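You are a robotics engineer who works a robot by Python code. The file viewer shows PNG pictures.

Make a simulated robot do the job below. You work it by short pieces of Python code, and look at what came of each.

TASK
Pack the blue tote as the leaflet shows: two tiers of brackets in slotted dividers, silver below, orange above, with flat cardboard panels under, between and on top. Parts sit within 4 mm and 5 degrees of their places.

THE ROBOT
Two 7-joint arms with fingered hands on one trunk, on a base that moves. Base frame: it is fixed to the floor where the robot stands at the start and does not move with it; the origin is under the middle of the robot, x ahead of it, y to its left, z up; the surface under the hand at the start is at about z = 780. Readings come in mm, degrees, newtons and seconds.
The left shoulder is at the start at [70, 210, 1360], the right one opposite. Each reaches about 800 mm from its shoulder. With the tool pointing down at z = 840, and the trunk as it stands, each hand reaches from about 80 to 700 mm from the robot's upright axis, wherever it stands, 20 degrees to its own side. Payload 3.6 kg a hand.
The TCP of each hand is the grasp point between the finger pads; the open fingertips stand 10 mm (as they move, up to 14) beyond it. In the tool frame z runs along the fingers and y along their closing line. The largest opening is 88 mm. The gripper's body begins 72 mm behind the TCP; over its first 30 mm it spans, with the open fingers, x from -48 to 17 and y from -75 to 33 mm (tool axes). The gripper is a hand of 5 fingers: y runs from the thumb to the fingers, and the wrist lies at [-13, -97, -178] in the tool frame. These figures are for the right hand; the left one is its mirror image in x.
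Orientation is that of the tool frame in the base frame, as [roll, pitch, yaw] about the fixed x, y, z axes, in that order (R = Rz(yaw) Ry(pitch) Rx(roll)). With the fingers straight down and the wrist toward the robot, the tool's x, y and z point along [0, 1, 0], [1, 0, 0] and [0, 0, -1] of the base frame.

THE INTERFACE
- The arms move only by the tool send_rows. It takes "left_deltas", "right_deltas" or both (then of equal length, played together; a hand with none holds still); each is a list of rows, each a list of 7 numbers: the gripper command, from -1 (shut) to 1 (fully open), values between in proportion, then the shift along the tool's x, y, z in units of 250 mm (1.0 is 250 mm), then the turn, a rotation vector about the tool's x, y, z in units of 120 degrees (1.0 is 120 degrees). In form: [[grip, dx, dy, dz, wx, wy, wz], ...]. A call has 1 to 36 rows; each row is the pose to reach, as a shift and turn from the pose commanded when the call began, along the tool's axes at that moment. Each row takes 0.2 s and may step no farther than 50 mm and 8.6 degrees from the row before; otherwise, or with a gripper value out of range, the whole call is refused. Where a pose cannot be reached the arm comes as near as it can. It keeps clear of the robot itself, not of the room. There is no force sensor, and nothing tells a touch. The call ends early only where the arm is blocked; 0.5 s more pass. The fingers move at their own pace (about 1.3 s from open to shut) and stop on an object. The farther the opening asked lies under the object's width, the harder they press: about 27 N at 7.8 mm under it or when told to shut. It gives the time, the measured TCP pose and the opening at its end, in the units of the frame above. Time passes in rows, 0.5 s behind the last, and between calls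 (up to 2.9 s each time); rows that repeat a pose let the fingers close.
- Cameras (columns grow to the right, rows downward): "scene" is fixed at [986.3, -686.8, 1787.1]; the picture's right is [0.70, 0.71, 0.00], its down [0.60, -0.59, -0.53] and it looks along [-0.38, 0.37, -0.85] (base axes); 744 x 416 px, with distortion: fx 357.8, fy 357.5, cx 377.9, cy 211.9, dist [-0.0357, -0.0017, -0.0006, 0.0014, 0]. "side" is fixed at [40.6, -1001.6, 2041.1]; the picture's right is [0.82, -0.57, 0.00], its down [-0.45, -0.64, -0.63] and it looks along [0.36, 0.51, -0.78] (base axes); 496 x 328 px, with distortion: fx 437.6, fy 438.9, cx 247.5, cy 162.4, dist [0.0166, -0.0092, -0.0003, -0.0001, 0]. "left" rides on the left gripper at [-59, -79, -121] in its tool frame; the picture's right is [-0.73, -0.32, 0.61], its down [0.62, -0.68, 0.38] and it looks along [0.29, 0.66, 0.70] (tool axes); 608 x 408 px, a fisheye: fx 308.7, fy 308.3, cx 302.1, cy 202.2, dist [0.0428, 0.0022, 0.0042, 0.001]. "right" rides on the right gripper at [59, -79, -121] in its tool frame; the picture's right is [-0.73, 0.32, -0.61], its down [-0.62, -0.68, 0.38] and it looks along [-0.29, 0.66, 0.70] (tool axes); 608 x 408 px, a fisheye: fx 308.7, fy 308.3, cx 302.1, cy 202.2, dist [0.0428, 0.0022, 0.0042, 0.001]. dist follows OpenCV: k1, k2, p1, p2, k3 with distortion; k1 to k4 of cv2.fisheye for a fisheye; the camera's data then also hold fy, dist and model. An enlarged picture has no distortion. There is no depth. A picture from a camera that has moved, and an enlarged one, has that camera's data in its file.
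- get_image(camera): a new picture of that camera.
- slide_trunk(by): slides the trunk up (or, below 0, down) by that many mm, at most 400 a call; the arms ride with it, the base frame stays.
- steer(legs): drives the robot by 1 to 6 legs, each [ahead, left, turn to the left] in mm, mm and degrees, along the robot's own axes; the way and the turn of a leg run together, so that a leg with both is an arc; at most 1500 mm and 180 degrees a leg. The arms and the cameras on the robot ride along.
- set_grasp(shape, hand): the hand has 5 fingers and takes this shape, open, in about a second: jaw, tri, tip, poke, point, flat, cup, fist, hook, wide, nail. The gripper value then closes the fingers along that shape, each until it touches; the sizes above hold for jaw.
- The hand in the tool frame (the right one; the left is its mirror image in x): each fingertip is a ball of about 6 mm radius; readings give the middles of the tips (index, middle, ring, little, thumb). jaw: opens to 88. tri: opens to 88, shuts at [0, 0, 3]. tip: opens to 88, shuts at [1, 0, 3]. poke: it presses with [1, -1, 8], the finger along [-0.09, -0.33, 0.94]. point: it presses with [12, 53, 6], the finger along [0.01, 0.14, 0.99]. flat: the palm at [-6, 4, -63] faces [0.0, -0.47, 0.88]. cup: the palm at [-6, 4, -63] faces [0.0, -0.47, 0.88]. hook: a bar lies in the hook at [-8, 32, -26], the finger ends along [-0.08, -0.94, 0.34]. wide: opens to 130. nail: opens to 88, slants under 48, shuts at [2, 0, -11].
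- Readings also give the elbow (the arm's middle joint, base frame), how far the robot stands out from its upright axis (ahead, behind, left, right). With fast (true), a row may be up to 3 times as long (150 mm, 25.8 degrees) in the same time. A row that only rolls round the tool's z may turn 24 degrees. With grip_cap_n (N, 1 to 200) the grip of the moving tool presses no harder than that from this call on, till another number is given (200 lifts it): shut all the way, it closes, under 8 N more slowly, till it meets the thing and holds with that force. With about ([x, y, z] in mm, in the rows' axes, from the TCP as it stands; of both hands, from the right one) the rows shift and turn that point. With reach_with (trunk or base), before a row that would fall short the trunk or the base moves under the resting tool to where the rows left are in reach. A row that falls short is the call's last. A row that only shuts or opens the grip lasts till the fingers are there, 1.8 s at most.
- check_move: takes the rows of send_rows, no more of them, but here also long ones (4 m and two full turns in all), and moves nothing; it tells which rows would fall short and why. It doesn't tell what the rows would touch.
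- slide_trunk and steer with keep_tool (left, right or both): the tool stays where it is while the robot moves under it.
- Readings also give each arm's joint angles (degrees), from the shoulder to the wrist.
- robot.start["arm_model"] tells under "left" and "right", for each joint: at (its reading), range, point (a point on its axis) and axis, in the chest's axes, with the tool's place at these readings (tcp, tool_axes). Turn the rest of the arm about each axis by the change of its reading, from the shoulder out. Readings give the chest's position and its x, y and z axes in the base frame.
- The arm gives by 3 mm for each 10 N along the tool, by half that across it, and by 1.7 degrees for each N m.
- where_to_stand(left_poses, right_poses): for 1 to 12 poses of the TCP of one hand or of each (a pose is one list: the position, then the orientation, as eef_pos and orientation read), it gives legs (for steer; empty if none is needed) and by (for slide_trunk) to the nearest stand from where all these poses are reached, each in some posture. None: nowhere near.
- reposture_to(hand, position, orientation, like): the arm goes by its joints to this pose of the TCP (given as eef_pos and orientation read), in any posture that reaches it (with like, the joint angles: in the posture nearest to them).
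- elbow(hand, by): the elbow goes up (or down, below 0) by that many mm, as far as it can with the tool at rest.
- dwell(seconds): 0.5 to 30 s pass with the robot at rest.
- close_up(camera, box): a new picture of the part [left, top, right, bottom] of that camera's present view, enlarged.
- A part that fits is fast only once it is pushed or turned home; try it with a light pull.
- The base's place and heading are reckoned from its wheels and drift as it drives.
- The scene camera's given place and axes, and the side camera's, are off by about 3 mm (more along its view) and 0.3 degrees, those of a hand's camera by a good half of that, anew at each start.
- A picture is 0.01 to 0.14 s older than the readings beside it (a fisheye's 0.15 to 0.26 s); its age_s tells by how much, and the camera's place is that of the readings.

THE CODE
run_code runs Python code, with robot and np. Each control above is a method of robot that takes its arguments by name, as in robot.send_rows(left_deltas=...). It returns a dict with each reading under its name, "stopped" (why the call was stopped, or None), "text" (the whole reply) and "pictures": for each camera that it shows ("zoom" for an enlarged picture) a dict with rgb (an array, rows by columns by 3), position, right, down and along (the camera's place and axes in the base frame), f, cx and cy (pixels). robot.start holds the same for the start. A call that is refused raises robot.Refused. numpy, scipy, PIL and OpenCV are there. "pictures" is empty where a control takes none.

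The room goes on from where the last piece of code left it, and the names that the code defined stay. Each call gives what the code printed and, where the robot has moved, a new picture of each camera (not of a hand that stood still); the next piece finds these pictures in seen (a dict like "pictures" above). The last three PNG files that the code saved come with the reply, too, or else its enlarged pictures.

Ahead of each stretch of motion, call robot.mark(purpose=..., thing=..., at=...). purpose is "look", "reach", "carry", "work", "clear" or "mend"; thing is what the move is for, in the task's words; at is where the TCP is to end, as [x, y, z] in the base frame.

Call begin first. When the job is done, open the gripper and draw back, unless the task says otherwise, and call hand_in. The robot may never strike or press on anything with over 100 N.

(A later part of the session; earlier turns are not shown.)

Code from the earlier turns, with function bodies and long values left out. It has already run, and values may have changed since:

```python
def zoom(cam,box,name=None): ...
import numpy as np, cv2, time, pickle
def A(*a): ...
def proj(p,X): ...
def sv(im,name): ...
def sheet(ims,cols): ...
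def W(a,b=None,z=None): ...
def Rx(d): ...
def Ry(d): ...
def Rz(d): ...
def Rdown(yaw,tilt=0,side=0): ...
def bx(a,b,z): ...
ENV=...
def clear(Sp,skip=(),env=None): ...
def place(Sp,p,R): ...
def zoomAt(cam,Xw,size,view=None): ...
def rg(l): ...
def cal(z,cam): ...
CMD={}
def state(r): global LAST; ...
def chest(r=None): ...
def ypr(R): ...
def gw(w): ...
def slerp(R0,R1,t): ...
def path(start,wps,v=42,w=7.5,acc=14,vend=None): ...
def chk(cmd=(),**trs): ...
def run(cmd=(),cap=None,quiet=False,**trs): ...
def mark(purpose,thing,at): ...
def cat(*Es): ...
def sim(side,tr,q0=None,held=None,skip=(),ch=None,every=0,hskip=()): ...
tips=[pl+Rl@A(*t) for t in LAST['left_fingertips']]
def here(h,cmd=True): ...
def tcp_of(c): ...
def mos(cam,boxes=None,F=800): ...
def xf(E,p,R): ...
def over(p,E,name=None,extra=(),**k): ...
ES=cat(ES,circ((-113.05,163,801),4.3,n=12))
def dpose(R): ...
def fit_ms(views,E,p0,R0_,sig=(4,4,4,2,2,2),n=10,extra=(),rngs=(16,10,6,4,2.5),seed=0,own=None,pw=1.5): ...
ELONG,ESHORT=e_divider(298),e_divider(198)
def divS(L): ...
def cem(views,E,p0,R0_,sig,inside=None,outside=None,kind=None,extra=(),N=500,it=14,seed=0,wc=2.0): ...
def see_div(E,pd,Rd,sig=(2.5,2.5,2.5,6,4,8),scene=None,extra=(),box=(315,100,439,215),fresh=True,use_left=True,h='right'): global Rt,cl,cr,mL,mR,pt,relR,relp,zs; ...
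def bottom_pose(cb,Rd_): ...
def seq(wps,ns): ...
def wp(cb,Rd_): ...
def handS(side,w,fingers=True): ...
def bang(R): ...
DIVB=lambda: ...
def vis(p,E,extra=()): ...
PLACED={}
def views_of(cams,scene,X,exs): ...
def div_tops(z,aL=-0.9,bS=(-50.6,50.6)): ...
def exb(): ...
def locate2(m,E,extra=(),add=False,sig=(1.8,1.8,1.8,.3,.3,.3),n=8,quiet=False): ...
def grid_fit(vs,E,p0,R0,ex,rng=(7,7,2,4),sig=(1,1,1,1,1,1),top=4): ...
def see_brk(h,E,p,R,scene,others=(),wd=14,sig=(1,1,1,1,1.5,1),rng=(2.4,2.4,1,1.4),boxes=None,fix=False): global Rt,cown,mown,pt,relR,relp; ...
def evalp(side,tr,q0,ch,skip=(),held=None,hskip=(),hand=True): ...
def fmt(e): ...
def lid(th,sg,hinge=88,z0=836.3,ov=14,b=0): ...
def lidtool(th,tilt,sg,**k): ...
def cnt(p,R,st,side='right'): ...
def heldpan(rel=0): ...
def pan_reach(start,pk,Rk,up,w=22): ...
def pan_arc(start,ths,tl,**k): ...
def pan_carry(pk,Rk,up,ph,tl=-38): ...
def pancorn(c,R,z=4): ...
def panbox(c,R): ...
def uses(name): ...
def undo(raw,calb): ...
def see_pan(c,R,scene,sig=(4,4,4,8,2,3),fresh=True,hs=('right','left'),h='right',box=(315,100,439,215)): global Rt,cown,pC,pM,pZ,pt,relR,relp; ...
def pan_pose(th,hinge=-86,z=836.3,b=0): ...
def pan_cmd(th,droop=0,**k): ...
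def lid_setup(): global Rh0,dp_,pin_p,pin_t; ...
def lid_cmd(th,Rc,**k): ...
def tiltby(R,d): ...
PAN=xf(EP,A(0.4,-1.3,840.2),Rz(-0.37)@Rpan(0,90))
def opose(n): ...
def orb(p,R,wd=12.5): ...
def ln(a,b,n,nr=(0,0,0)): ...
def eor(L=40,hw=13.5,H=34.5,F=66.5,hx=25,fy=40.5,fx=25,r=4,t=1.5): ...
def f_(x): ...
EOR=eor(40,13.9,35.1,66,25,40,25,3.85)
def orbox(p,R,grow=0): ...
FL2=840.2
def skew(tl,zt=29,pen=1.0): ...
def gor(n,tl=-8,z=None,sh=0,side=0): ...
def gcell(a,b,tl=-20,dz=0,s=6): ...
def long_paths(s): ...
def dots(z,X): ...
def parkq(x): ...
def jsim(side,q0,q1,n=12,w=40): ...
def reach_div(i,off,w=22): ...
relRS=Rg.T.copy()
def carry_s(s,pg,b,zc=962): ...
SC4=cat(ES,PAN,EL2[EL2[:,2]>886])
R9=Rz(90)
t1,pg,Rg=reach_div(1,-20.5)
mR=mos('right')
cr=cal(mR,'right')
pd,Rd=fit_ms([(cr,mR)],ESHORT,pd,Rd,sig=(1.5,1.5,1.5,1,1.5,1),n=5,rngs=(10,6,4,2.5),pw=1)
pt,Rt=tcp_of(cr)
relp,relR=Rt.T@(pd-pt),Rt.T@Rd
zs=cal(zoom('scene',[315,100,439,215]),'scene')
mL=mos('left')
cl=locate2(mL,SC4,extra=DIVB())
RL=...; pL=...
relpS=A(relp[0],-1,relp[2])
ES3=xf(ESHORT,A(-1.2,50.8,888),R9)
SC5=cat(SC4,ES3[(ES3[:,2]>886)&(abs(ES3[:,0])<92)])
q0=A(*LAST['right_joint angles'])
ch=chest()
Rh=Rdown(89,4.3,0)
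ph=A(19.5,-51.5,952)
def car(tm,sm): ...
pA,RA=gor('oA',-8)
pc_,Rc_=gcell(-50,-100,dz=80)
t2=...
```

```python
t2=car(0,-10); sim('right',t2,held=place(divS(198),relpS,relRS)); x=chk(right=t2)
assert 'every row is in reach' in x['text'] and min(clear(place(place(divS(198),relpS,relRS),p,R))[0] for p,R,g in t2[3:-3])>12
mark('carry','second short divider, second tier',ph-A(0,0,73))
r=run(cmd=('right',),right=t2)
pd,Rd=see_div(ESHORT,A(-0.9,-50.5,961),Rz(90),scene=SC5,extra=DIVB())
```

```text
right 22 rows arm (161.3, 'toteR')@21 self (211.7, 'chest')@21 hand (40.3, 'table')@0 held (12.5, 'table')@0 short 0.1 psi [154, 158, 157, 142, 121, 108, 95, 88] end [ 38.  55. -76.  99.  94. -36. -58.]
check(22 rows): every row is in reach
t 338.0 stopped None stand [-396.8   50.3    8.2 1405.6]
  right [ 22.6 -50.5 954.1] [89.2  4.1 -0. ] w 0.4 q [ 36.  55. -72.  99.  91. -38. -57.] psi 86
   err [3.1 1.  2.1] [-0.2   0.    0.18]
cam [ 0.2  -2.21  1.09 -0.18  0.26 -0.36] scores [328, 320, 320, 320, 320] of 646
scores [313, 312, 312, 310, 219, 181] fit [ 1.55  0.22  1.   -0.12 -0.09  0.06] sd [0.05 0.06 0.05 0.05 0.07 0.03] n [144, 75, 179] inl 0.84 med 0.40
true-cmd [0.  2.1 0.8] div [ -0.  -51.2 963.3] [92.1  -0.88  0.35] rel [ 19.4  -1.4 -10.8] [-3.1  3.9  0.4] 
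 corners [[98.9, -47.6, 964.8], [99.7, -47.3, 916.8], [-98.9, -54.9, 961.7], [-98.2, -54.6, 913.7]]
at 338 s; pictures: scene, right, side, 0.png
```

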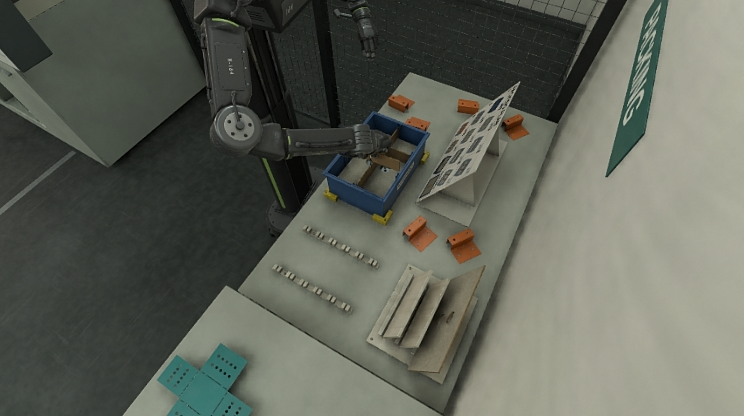

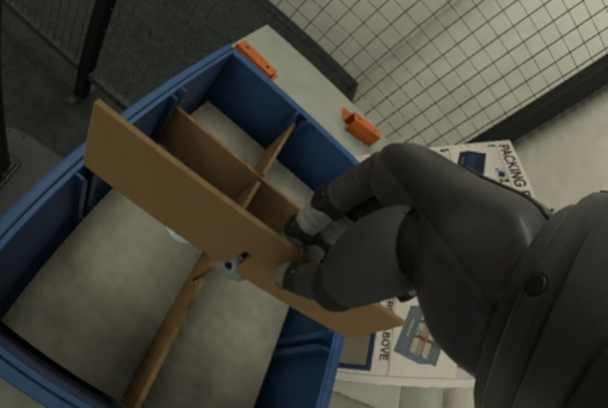

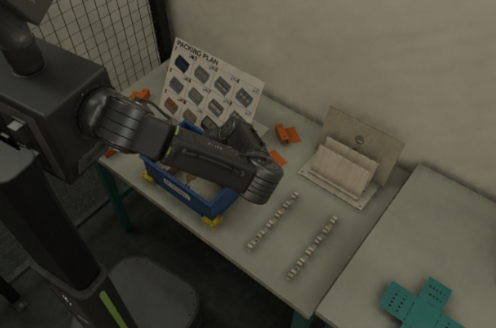

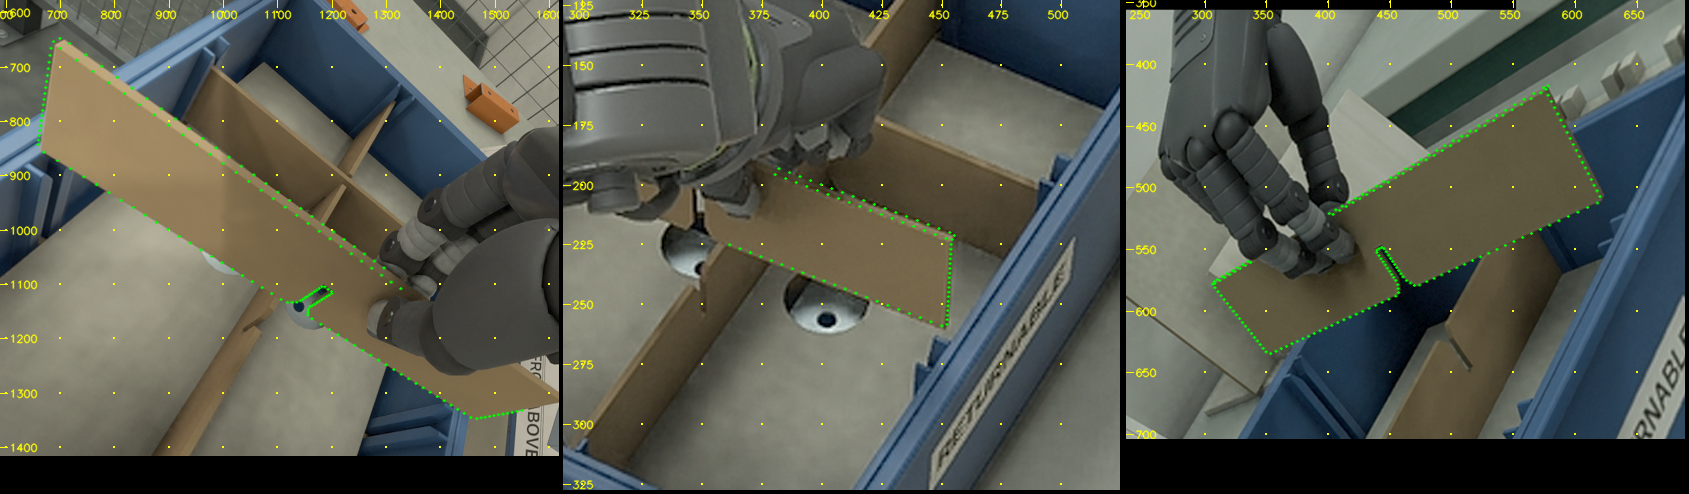

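```python
R9b=Rz(90.3)
ws=[wp(A(1.0,-50.3,908.5),R9b@Rx(-2)),wp(A(1.2,-50.3,901.5),R9b@Rx(-2.2)),wp(A(-1.3,-50.3,899.5),R9b@Rx(-2.2)),wp(A(-1.3,-50.3,893),R9b@Rx(-0.8)),wp(A(-1.1,-50.3,886),R9b)]
t=seq(ws,[3,2,2,2,2]); print([x[0].round(1).tolist() for x in t],ypr(t[-1][1]).round(1)); sim('right',t); x=chk(right=t)
assert 'every row is in reach' in x['text']
r=run(cmd=('right',),right=t)
pd,Rd=see_div(ESHORT,bottom_pose(A(-1.1,-50.3,886),R9),R9,scene=SC5,extra=DIVB(),sig=(2,2,3,3,3,2))
```

```text
[[19.4, -51.4, 949.9], [19.2, -51.3, 947.7], [19.1, -51.2, 945.6], [19.1, -51.2, 942.1], [19.1, -51.2, 938.6], [17.9, -51.2, 937.6], [16.6, -51.2, 936.6], [17.1, -51.2, 933.2], [17.6, -51.2, 929.7], [17.9, -51.2, 926.0], [18.3, -51.2, 922.4]] [87.1  3.9  0.9]
right 11 rows arm (132.0, 'toteR')@10 self (205.0, 'chest')@10 hand (26.7, 'L2')@10 held - short 0.1 psi [86, 86, 86, 86, 86, 87, 87, 86, 86, 86, 86] end [ 33.  52. -73.  94.  93. -36. -60.]
check(11 rows): every row is in reach
t 340.8 stopped None stand [-396.8   50.2    8.2 1405.6]
  right [ 18.1 -51.4 923.2] [87.3  3.8  0.8] w 0.1 q [ 33.  52. -72.  95.  91. -36. -59.] psi 86
   err [-0.2 -0.2  0.8] [-0.14 -0.07  0.18]
cam [-2.45 -2.11 -0.31 -0.23  0.17 -0.62] scores [307, 294, 294, 294, 294] of 615
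scores [275, 274, 274, 274, 238, 188] fit [-0.08  1.96  0.01 -0.2   0.09  0.42] sd [0.04 0.05 0.05 0.05 0.06 0.03] n [149, 69, 158] inl 0.77 med 0.51
true-cmd [-2.2  0.3 -0.1] div [ -0.9 -50.9 934.1] [90.07  0.63 -1.98] rel [ 17.   -0.  -11.7] [-2.6  5.7 -0.3] 
 corners [[98.1, -50.8, 933.0], [97.5, -52.5, 885.0], [-99.9, -51.0, 935.2], [-100.5, -52.7, 887.2]]
at 341 s; pictures: scene, right, side, 0.png
```

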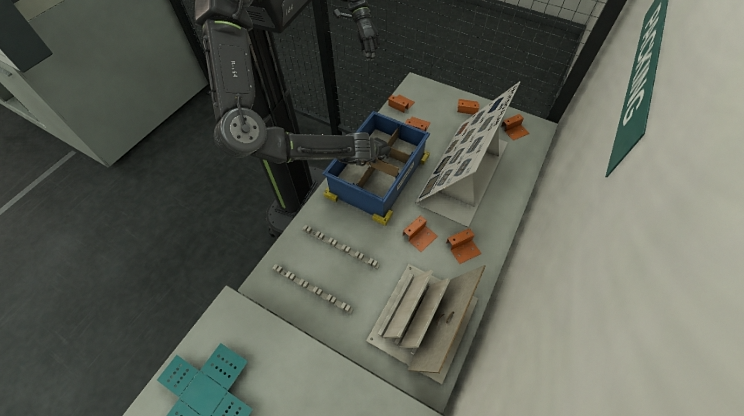

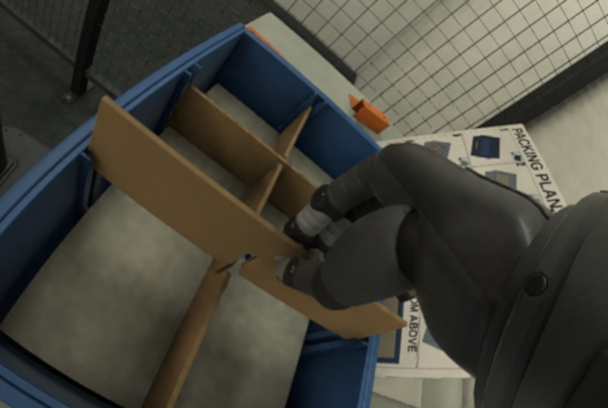

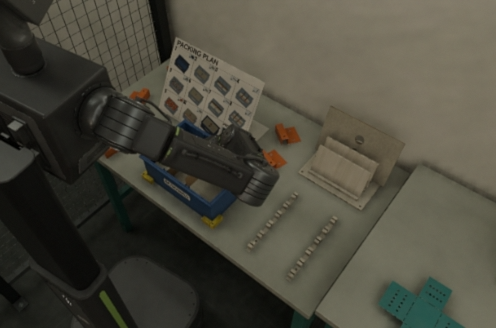

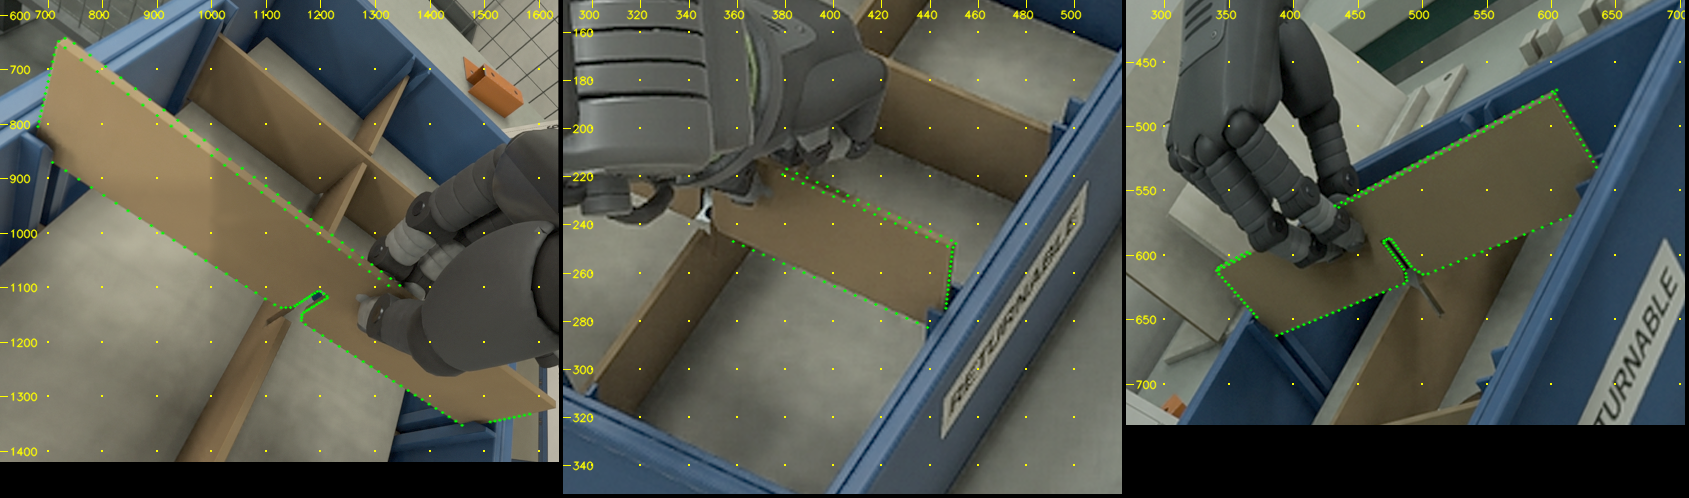

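```python
ws=[wp(A(-1.2,-50.8,879),R9@Ry(-0.5)),wp(A(-1.2,-50.7,846),R9),wp(A(-1.2,-50.7,839.6),R9)]
t=seq(ws,[2,4,2]); print([x[0].round(1).tolist() for x in t],ypr(t[-1][1]).round(1)); sim('right',t); x=chk(right=t)
assert 'every row is in reach' in x['text']
r=run(cmd=('right',),right=t)
pd,Rd=see_div(ESHORT,bottom_pose(A(-1.1,-50.7,840.2),R9),R9,scene=SC5,extra=DIVB(),sig=(1.5,1.5,2,1.5,1.5,1))
```

```text
[[18.2, -51.1, 919.0], [18.1, -51.0, 915.5], [18.1, -50.9, 907.3], [18.1, -50.8, 899.0], [18.1, -50.7, 890.8], [18.1, -50.6, 882.5], [18.1, -50.6, 879.3], [18.1, -50.6, 876.1]] [87.1  5.9  0.3]
right 8 rows arm (81.2, 'toteR')@7 self (192.3, 'chest')@7 hand (4.0, 'L2')@7 held - short 0.0 psi [86, 86, 85, 85, 85, 85, 84, 84] end [ 28.  46. -70.  83. 100. -34. -75.]
check(8 rows): every row is in reach
t 342.9 stopped None stand [-396.8   50.2    8.2 1405.6]
  right [ 18.6 -50.2 877.2] [87.2  6.   0.4] w 0.0 q [ 28.  46. -70.  84.  99. -34. -74.] psi 84
   err [0.5 0.4 1.1] [0.06 0.06 0.12]
cam [-2.2  -1.13 -0.79  0.03  0.22 -0.45] scores [289, 287, 287, 287, 287] of 550
scores [197, 196, 196, 180, 175, 126] fit [-0.17 -1.37  0.08 -0.15 -0.06  0.46] sd [0.06 0.09 0.06 0.07 0.07 0.06] n [102, 45, 85] inl 0.90 med 0.30
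true-cmd [-2.  -0.1  0.2] div [ -0.1 -50.5 887.7] [90.21  0.16 -1.5 ] rel [ 16.3   0.6 -11.4] [-2.8  7.5 -0.2] 
 corners [[98.9, -50.1, 887.4], [98.7, -51.4, 839.4], [-99.1, -50.9, 888.0], [-99.3, -52.1, 840.0]]
at 343 s; pictures: scene, right, side, 0.png
```

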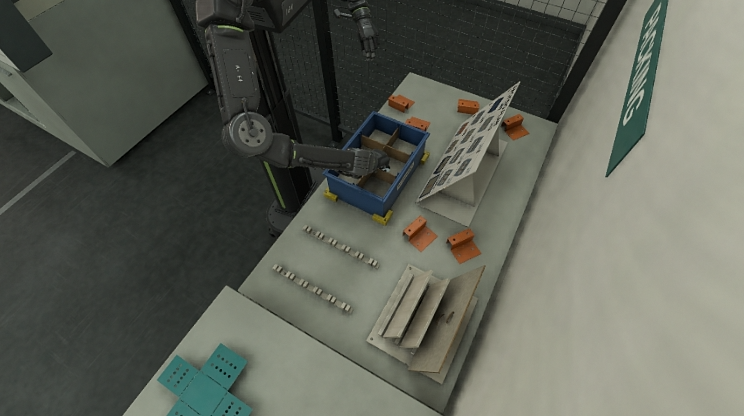

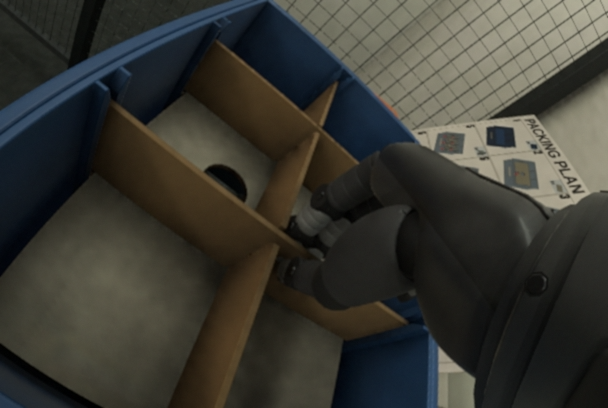

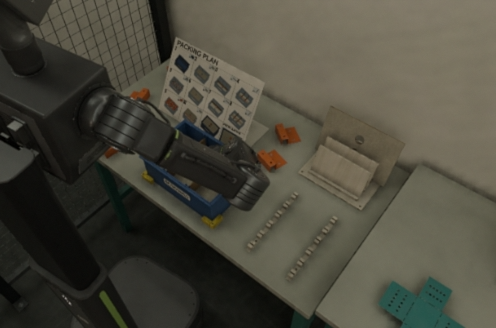

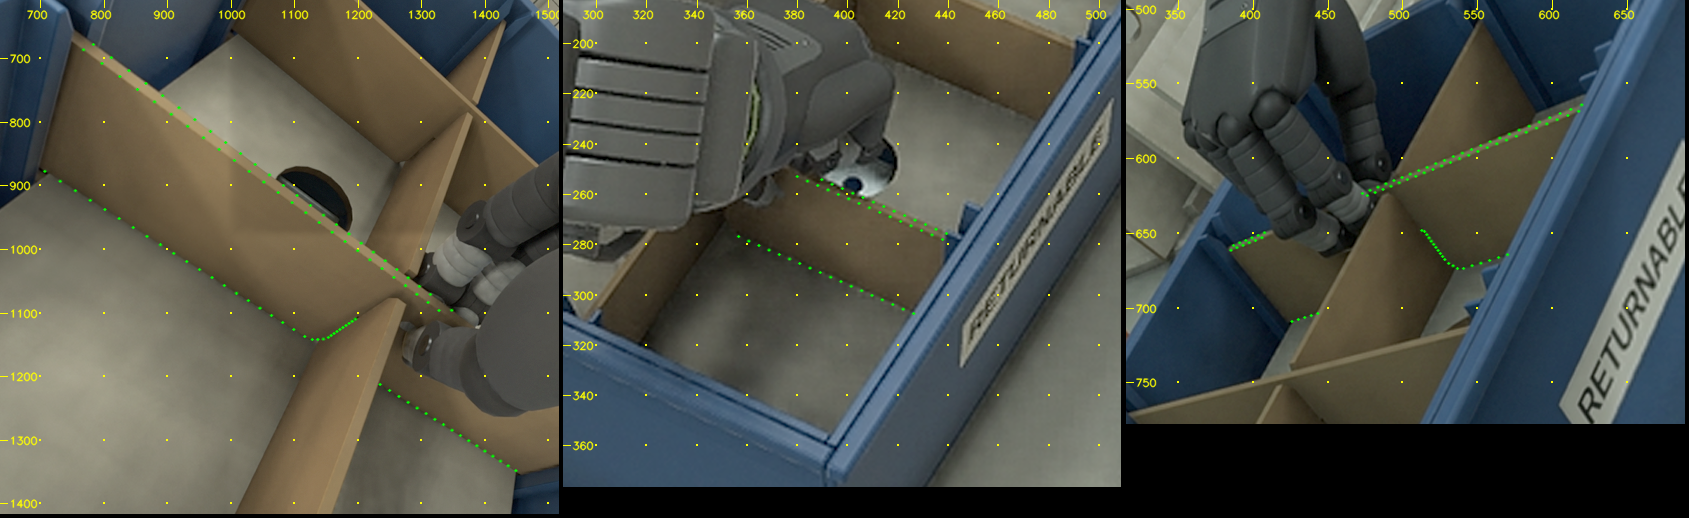

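```python
ENV['S4']=bx((-99,99),(-52.2,-49.2),(840,888.2)); CELLSK=('floor','L2','S3','S4','toteL','toteR','toteN','toteF','rib1','rib2','rib3','rib4','ribL','ribR')
def gor(n,tl=-7,sh=-3,side=0,zt=27.5):
    p,R=opose(n); pk_,Rk_,w=skew(tl,zt); return p+R@(pk_+A(sh,0,0)),R@Rdown(90,tl,side)
pA,RA=gor('oA'); pA=pA+A(-0.5,1.5,0); s=here('right'); print(pA.round(1),ypr(RA).round(1))
t1=[(s[0],s[1],gw(16))]+path((s[0],s[1],gw(16)),[dict(p=s[0]+A(0,0,28),v=18,r=12),dict(p=s[0]+A(10,-8,72),R=slerp(s[1],RA,0.12),r=35),dict(p=pA+A(-20,0,128),R=slerp(s[1],RA,0.85),g=gw(46),r=45),dict(p=pA+A(0,0,40),R=RA,r=10),dict(p=pA,v=14)])
sim('right',t1,skip=('oA','oAf','S4'),every=2); x=chk(right=t1)
```

```text
[ 209.9 -137.6  808.6] [-16.9  -7.    0. ]
right 21 rows arm (39.6, 'toteF')@20 self (106.9, 'chest')@20 hand (4.5, 'L2')@0 held - short 0.0 psi [84, 87, 87, 80, 71, 62, 56] end [ 38.  14. -50.  26.  17. -33.  55.]
    0 [ 18. -51. 876.] ((81.2, 'toteR'), (191.9, 'chest'), (4.5, 'L2'), (999, '')) [ 28.  46. -69.  83. 100. -35. -75.]
    2 [ 19. -52. 909.] ((114.3, 'toteR'), (202.1, 'chest'), (16.0, 'L2'), (999, '')) [ 30.  51. -70.  91.  96. -34. -65.]
    4 [ 33. -61. 945.] ((156.4, 'toteR'), (214.2, 'chest'), (53.4, 'L2'), (999, '')) [ 33.  56. -72. 100.  82. -29. -38.]
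    6 [ 62. -75. 946.] ((164.8, 'toteR'), (213.9, 'chest'), (39.0, 'rib2'), (999, '')) [ 32.  56. -69.  99.  67. -28. -15.]
    8 [ 93. -90. 944.] ((168.0, 'toteR'), (209.4, 'chest'), (32.4, 'toteF'), (999, '')) [ 30.  54. -63.  96.  53. -32.   6.]
    10 [ 123. -105.  941.] ((166.3, 'toteR'), (201.6, 'chest'), (31.4, 'toteF'), (999, '')) [ 28.  50. -58.  93.  42. -38.  23.]
    12 [ 154. -120.  939.] ((165.5, 'toteR'), (190.9, 'chest'), (33.9, 'toteF'), (999, '')) [ 28.  46. -53.  88.  34. -45.  36.]
    14 [ 184. -134.  932.] ((160.1, 'toteF'), (176.5, 'chest'), (46.4, 'toteF'), (999, '')) [ 30.  40. -50.  80.  28. -52.  46.]
    16 [ 204. -138.  873.] ((102.5, 'toteF'), (144.4, 'chest'), (53.4, 'toteF'), (999, '')) [ 32.  28. -49.  60.  19. -50.  55.]
    18 [ 210. -138.  832.] ((62.5, 'toteF'), (122.1, 'chest'), (38.2, 'table'), (999, '')) [ 35.  20. -50.  42.  16. -42.  58.]
    20 [ 210. -138.  809.] ((39.6, 'toteF'), (106.9, 'chest'), (14.8, 'table'), (999, '')) [ 38.  14. -50.  26.  17. -33.  55.]
check(21 rows): every row is in reach
at 343 s; pictures: scene, side
```

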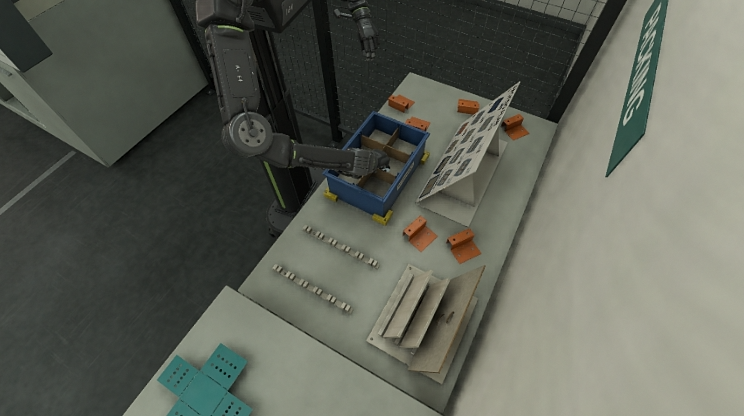

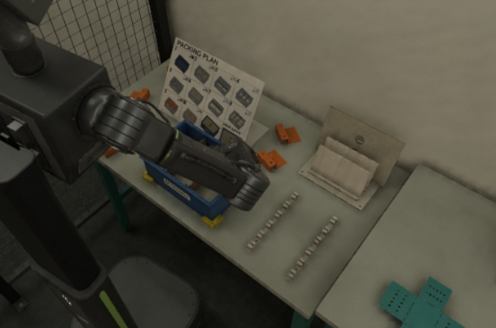

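```python
mark('reach','first orange bracket',pA)
print([clear(place(handS('right',46),p,R),env={k:ENV[k] for k in ('toteF','toteR','leaf','leafbase')}) for p,R,g in t1[-6:]])
r=run(cmd=('right',),right=t1)
def own_or(p0,R0,rng=(6,6,2,3),m=None,extra=()):
    m=m or mos('right'); c=cal(m,'right'); ex=[orb(p0,R0,11.5)]+list(extra); p,R=grid_fit([(c,m)],EOR,p0,R0,ex,rng,sig=(1,1,1,1.5,1.5,1)); ex=[orb(p,R)]+list(extra)
    p,R=fit_ms([(c,m)],EOR,p,R,sig=(1,1,1,1.5,1.5,1),n=4,extra=ex,rngs=(8,5,3,2.5),pw=1)
    pt,Rt=tcp_of(c); rp,rR=Rt.T@(p-pt),Rt.T@R; tips=[(rR.T@(A(*x)-rp)).round(1).tolist() for x in np.array(LAST['right_fingertips'])[[0,1,4]]]
    print(p.round(1),bang(R).round(1),'TCP in bracket',(-rR.T@rp).round(1),ypr(rR.T).round(1),'tips',tips); sv(over(c,xf(EOR,p,R),w=800,mg=60,extra=ex,gamma=0.6),'0.png')
    return p,R,rp,rR
pb,Rb,relp,relR=own_or(*opose('oA'))
```

```text
[(48.6, 'toteF'), (53.4, 'toteF'), (54.6, 'toteF'), (44.0, 'toteF'), (35.5, 'toteF'), (30.3, 'toteF')]
t 348.7 stopped None stand [-396.8   50.3    8.2 1406.1]
  right [ 210.8 -136.5  809.9] [-17.   -7.1  -0. ] w 45.7 q [ 37.  16. -50.  31.  16. -35.  57.] psi 56
   err [0.9 1.1 1.2] [ 0.03  0.1  -0.12]
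grid [111, 110, 106, 89]
scores [100, 98, 98, 70] fit [-0.05 -0.09 -0.01 -0.09  0.74  0.01] sd [0.08 0.12 0.21 0.08 0.12 0.08] n [123] inl 0.88 med 0.36
[ 210.3 -140.9  779.4] [-106.3    0.2   -0.1] TCP in bracket [-3.1 -1.2 29.3] [89.4 -7.2 -0.2] tips [[-10.0, 26.4, 21.3], [4.0, 26.9, 22.7], [-2.9, -30.2, 29.9]]
at 349 s; pictures: scene, right, side, 0.png
```

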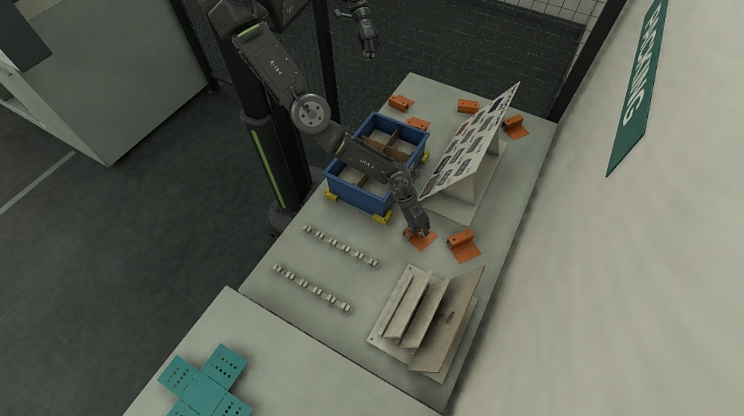

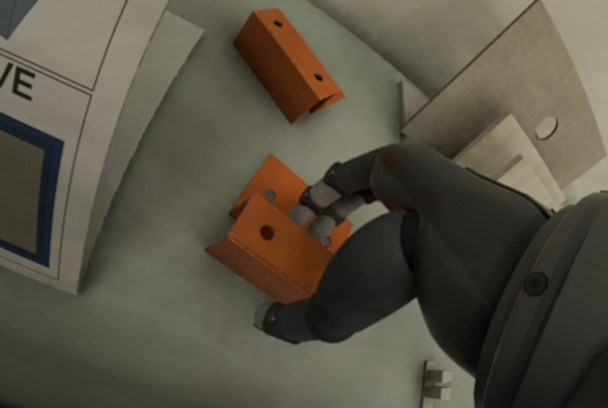

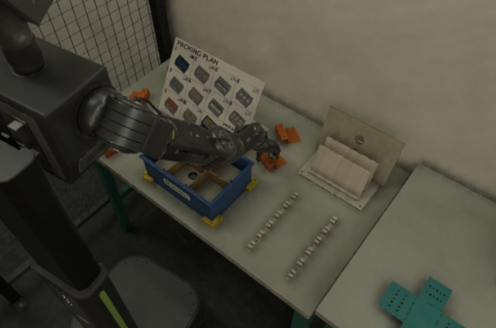

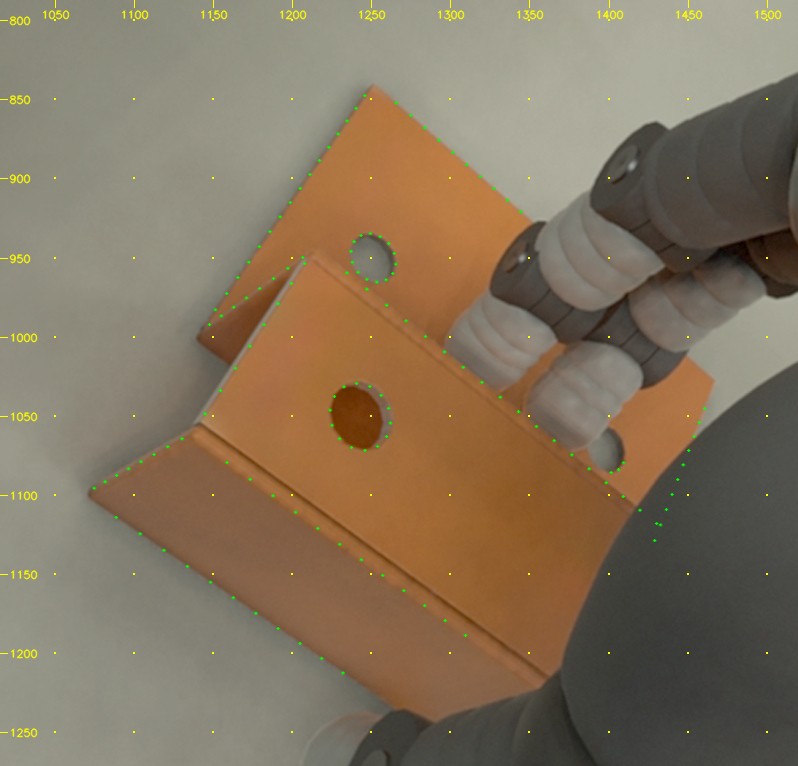

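```python
p0,R0,_=here('right'); pg=p0+Rb@A(0,0.8,-1.0)
r=run(cmd=('right',),right=[(pg,R0,gw(36)),(pg,R0,-1)],cap=9)
pb,Rb,relp,relR=own_or(pb,Rb,rng=(2.4,2.4,1,1.4))
def orS():
    o=[[x,y,1,1.5] for x in np.linspace(-38.5,38.5,9) for y in np.linspace(14,64.5,6)]+[[x,y,z,1.5] for x in np.linspace(-38.5,38.5,9) for y in (-12.5,12.5) for z in (1.5,17,33.5)]
    return np.array(o,float)
def set_pose(cell,al,s=6,dz=0):
    R=Rx(-al); return A(cell[0],cell[1]+40+s,FL2+dz)-R@A(0,66,0),R
def tilt_of(R): return np.degrees(np.arctan2(-R[2,1],R[2,2]))
def hover_or(cell,tl=-18,dz=58,s=6):
    al=-tl+ypr(relR.T)[1]+2; p,R=set_pose(cell,al,s,dz); Rh=Rdown(90+(ypr(relR.T)[0]-90),tl,ypr(relR.T)[2]); return p-Rh@relp,Rh
cell=(-51,-100.6); ph,Rh=hover_or(cell); print(ph.round(1),ypr(Rh).round(1))
s=here('right'); t2=path(s,[dict(p=s[0]+A(0,0,30),v=14,r=15),dict(p=s[0]+A(-12,0,160),R=slerp(s[1],Rh,0.12),r=60),dict(p=ph+A(25,0,22),R=slerp(s[1],Rh,0.93),r=22),dict(p=ph,R=Rh)],w=6.5,acc=10)
eA={k:ENV.pop(k) for k in ('oA','oAf')}; sim('right',t2,held=place(orS(),relp,relR),every=2); x=chk(right=t2)
```

```text
t 350.2 stopped None stand [-396.8   50.2    8.2 1406.1]
  right [ 210.4 -137.6  807.5] [-17.  -7.  -0.] w 23.8 q [ 38.  15. -50.  29.  16. -35.  57.] psi 56
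   err [-0.3  0.2 -0.2] [ 0.    0.   -0.12]
grid [101, 98, 70, 66]
scores [94, 94, 90, 66] fit [-0.04 -0.05  0.06 -0.02  0.04 -0.03] sd [0.09 0.13 0.22 0.08 0.12 0.08] n [110] inl 0.91 med 0.22
[ 206.7 -140.7  780.3] [-104.5   -0.2   -0.2] TCP in bracket [-3.9  3.1 27.3] [87.6 -6.7 -0.2] tips [[-11.6, 18.6, 21.3], [3.3, 19.5, 22.3], [-5.5, -17.4, 27.4]]
[ -54.7 -110.5  939.6] [ 87.6 -18.   -0.2]
right 22 rows arm (48.1, 'toteF')@0 self (113.6, 'chest')@0 hand (26.2, 'table')@0 held (3.1, 'rib4')@21 short 0.1 psi [55, 59, 65, 72, 78, 82, 85, 86] end [ 27.  60. -71. 116.  55. -53. -26.]
    0 [ 211. -138.  817.] ((48.1, 'toteF'), (113.6, 'chest'), (26.2, 'table'), (8.6, 'table')) [ 37.  17. -50.  33.  16. -37.  56.]
    2 [ 209. -138.  852.] ((83.0, 'toteF'), (132.8, 'chest'), (59.0, 'toteF'), (41.7, 'oB')) [ 34.  24. -50.  51.  17. -47.  57.]
    4 [ 202. -138.  922.] ((153.7, 'toteF'), (160.7, 'chest'), (79.8, 'toteF'), (59.6, 'leaf')) [ 33.  34. -49.  72.  24. -58.  51.]
    6 [ 176. -135.  967.] ((200.6, 'toteF'), (182.4, 'chest'), (79.7, 'toteF'), (51.6, 'leaf')) [ 33.  42. -50.  86.  32. -62.  42.]
    8 [ 142. -131.  966.] ((202.8, 'toteR'), (194.1, 'chest'), (61.2, 'toteF'), (37.8, 'toteF')) [ 31.  47. -52.  93.  37. -59.  33.]
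    10 [ 108. -127.  965.] ((204.6, 'toteR'), (203.9, 'chest'), (52.9, 'toteF'), (32.5, 'toteF')) [ 29.  51. -55.  99.  41. -56.  23.]
    12 [  73. -123.  964.] ((206.6, 'toteR'), (211.5, 'chest'), (55.4, 'toteF'), (27.3, 'rib2')) [ 29.  55. -58. 104.  46. -54.  12.]
    14 [  39. -119.  963.] ((208.5, 'ribR'), (217.0, 'chest'), (58.9, 'toteR'), (27.3, 'toteF')) [ 28.  58. -61. 108.  50. -53.   1.]
    16 [   5. -115.  962.] ((209.1, 'toteR'), (220.7, 'chest'), (58.1, 'ribR'), (36.0, 'S4')) [ 29.  60. -64. 112.  54. -54.  -9.]
    18 [ -28. -111.  960.] ((206.2, 'toteR'), (205.5, 'chest'), (59.5, 'ribR'), (33.1, 'S4')) [ 29.  61. -67. 116.  56. -54. -19.]
    20 [ -51. -110.  943.] ((188.9, 'toteR'), (199.1, 'chest'), (46.2, 'toteR'), (9.4, 'rib4')) [ 27.  60. -70. 116.  55. -54. -25.]
check(22 rows): every row is in reach
at 350 s; pictures: scene, right, side, 0.png
```

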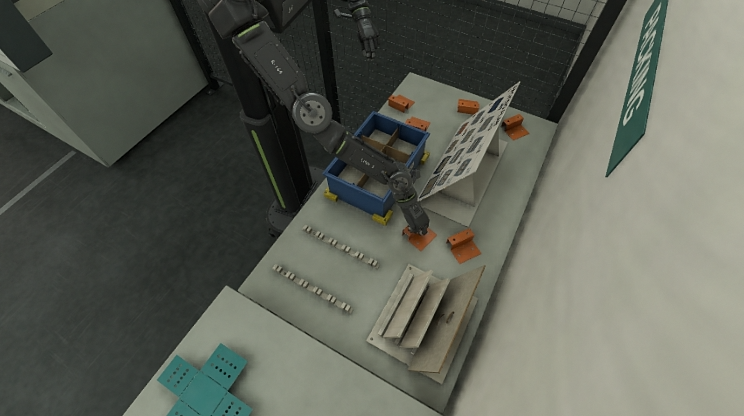

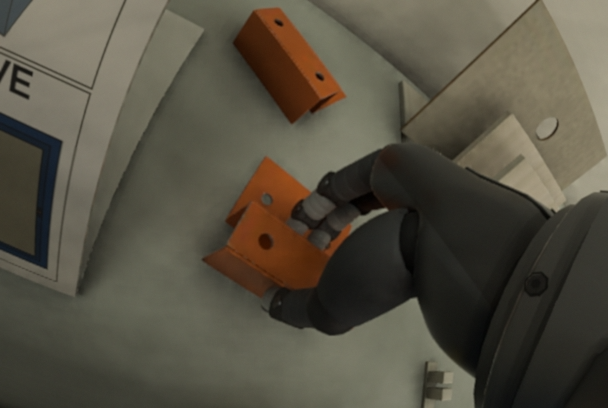

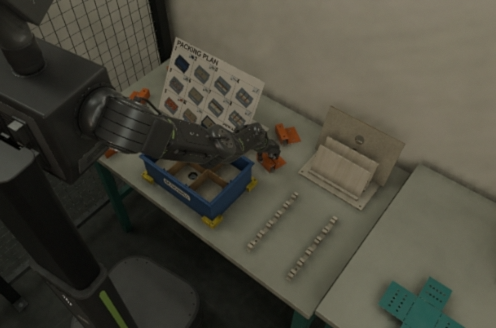

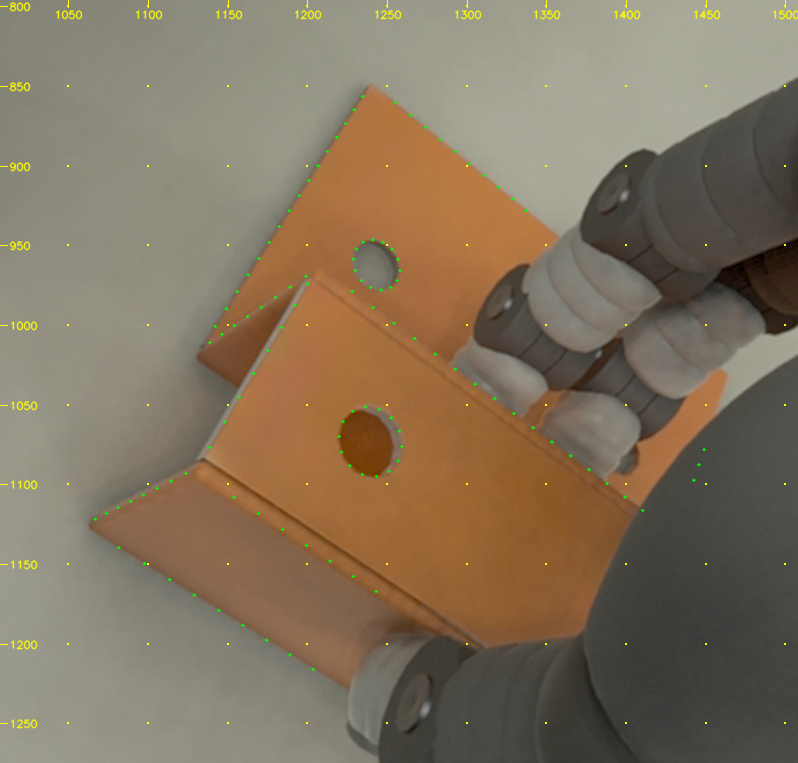

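```python
ph,Rh=hover_or(cell,dz=66,s=3)
s=here('right'); t2=path(s,[dict(p=s[0]+A(0,0,30),v=14,r=15),dict(p=s[0]+A(-12,0,160),R=slerp(s[1],Rh,0.12),r=60),dict(p=ph+A(25,0,17),R=slerp(s[1],Rh,0.93),r=20),dict(p=ph,R=Rh)],w=6.5,acc=10)
sim('right',t2,held=place(orS(),relp,relR)); x=chk(right=t2); assert 'every row is in reach' in x['text']
mark('carry','first orange bracket',ph-A(0,0,80)); r=run(cmd=('right',),right=t2)
# scene without oA
dA=np.linalg.norm(ES[:,:2]-A(225,-147),axis=1)<70; ES_all=ES.copy(); ES=ES[~dA]
DT=div_tops(888.1,-1.8,(-50.6,50.8)); SC6=cat(ES,PAN,DT); PLACED={k:v for k,v in PLACED.items()}
def see_or(scene=None,others=('scene',),rng=(3,3,2,2.7),sig0=(2,2,2,5,3,3),fix=False):
    global cown,mown,relp,relR,pt,Rt,pb,Rb,tips,VS
    scene=SC6 if scene is None else scene; mown=mos('right'); c0=cal(mown,'right'); pt,Rt=tcp_of(c0); p,R=pt+Rt@relp,Rt@relR
    if not fix:
        ex=[orb(p,R,10)]+DIVB(); p,R=cem([(c0,mown)],EOR,p,R,sig0,extra=ex,N=600); ex=[orb(p,R)]+DIVB()
        p,R=fit_ms([(c0,mown)],EOR,p,R,sig=(1,1,1,2,1.5,1.5),n=8,extra=ex,rngs=(10,6,4,2.5),pw=1); relp,relR=Rt.T@(p-pt),Rt.T@R
    exs=DIVB()+orbox(p,R,1)+exb(); cown=locate2(mown,scene,extra=exs,sig=(2,2,2,.35,.35,.35),n=10); pt,Rt=tcp_of(cown); p,R=pt+Rt@relp,Rt@relR; print('own',p.round(1),bang(R).round(1))
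    VS=[(cown,mown)]+views_of(others,scene,p+A(0,20,20),exs); ex=[orb(p,R)]+DIVB()+exb()
    if len(VS)>1 and not fix: p,R=fit_ms(VS,EOR,p,R,sig=(1,1,1,1,1,1),n=4,extra=ex,rngs=(6,4,2.5),pw=1); relp,relR=Rt.T@(p-pt),Rt.T@R
    pb,Rb=p,R; tips=np.array([relR.T@(A(*x)-relp) for x in np.array(LAST['right_fingertips'])[[0,1,4]]])
    print('true-cmd',(pt-CMD['right'][0]).round(1),'ridge',p.round(1),bang(R).round(1),'tilt %.1f'%tilt_of(R),'edge',[(p+R@A(x,66,0)).round(1).tolist() for x in (-40,40)],'\n hand in it',(-relR.T@relp).round(1),ypr(relR.T).round(1),'tips',tips.round(1).tolist())
    Eo=xf(EOR,p,R); sv(sheet([over(cown,cat(Eo[vis(cown,Eo,ex)],scene[vis(cown,scene,exs)]),w=1100,mg=10,gamma=0.55)]+[over(c,Eo,w=420,mg=60,extra=ex,gamma=0.55) for c,m in VS[1:] if vis(c,Eo,ex).sum()>5],3),'0.png')
see_or(others=('scene','left'))
```

```text
right 22 rows arm (48.1, 'toteF')@0 self (113.6, 'chest')@0 hand (26.2, 'table')@0 held (8.6, 'table')@0 short 0.1 psi [55, 59, 65, 72, 78, 83, 85, 86] end [ 27.  61. -70. 117.  56. -54. -26.]
check(22 rows): every row is in reach
t 355.0 stopped None stand [-396.8   50.2    8.2 1404.1]
  right [ -54.2 -115.4  949.6] [ 87.5 -18.1  -0.2] w 22.0 q [ 28.  62. -70. 118.  56. -54. -25.] psi 87
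   err [ 0.5 -1.9  2. ] [-0.1   0.02 -0.04]
scores [85, 85, 85, 85, 85, 85] fit [-0.39 -0.2   0.44 -0.11  0.22  0.1 ] sd [0.09 0.13 0.21 0.08 0.14 0.1 ] n [116] inl 0.75 med 0.38
cam [-0.37 -0.5  -1.13 -0.09  0.26  0.25] scores [352, 352, 352, 352, 352] of 518
own [ -52.  -122.2  922.5] [ -0.5 -13.   -0.5]
cam [-1.96  1.81 -2.42  0.31  0.21  0.1 ] scores [491, 489, 487, 485, 485] of 620
scores [274, 274, 237, 209] fit [-0.46 -0.9   1.   -0.35  0.27 -0.49] sd [0.05 0.05 0.06 0.06 0.08 0.06] n [114, 133, 157] inl 0.72 med 0.61
true-cmd [-0.4 -0.2  1.1] ridge [ -52.5 -122.9  923.7] [ -1.  -13.3  -0.7] tilt 13.3 edge [[-91.5, -57.9, 908.9], [-11.5, -59.4, 908.0]] 
 hand in it [-3.   3.2 26.5] [88.1 -4.5 -0.6] tips [[-10.5, 19.9, 20.7], [4.1, 19.9, 22.2], [-3.0, -15.4, 24.7]]
at 355 s; pictures: scene, right, side
```

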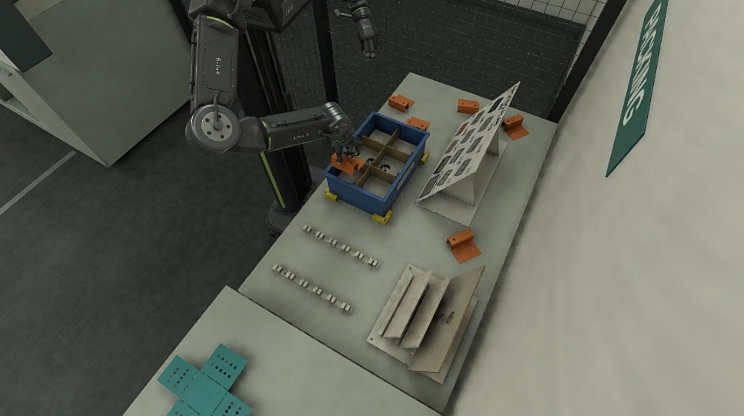

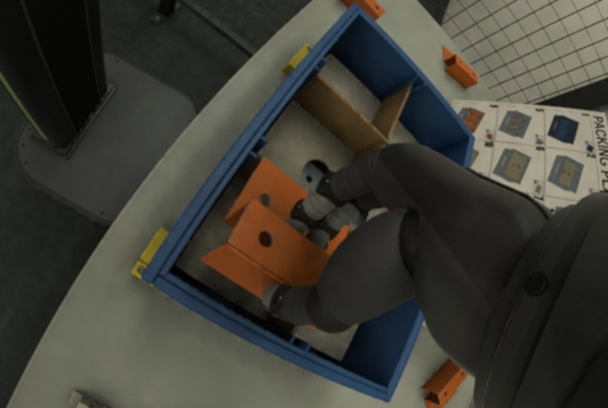

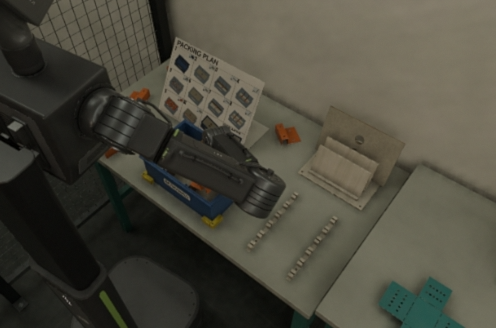

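```python
def show_or(scene=None):
    scene=SC6 if scene is None else scene; ex=[orb(pb,Rb)]+DIVB()+exb(); exs=DIVB()+orbox(pb,Rb,1)+exb(); Eo=xf(EOR,pb,Rb)
    sv(over(cown,cat(Eo[vis(cown,Eo,ex)],scene[vis(cown,scene,exs)]),w=1000,mg=10,gamma=0.55),'0.png')
    ims=[over(c,Eo,w=520,mg=60,extra=ex,gamma=0.55) for c,m in VS[1:] if vis(c,Eo,ex).sum()>5]
    if ims: sv(sheet(ims,3),'1.png')
show_or()
def draw_hand(z,w,p,R,k=2.0,sel=None):
    S=place(handS('right',w),p,R); im=cv2.resize((255*(z['rgb']/255.)**0.55).astype(np.uint8),None,fx=k,fy=k); S=S[sel] if sel is not None else S
    for (u,v),s in zip(proj(z,S[:,:3]),S): d=(s[:3]-z['position'])@z['along']; cv2.circle(im,(int((u+.5)*k),int((v+.5)*k)),int(s[3]*z['f']/d*k),(0,255,0),1)
    return im
zl=zoomAt('left',W(pt+A(0,0,10)),70); zl=cal(zl,'left'); zsx=cal(zoomAt('scene',W(pt+A(0,0,10)),60),'scene')
sv(sheet([draw_hand(zl,23,pt,Rt,1.3,np.arange(62,76)),draw_hand(zsx,23,pt,Rt,1.3,np.arange(62,76))],2),'2.png')
```

```text
at 355 s; pictures: 0.png, 1.png, 2.png
```

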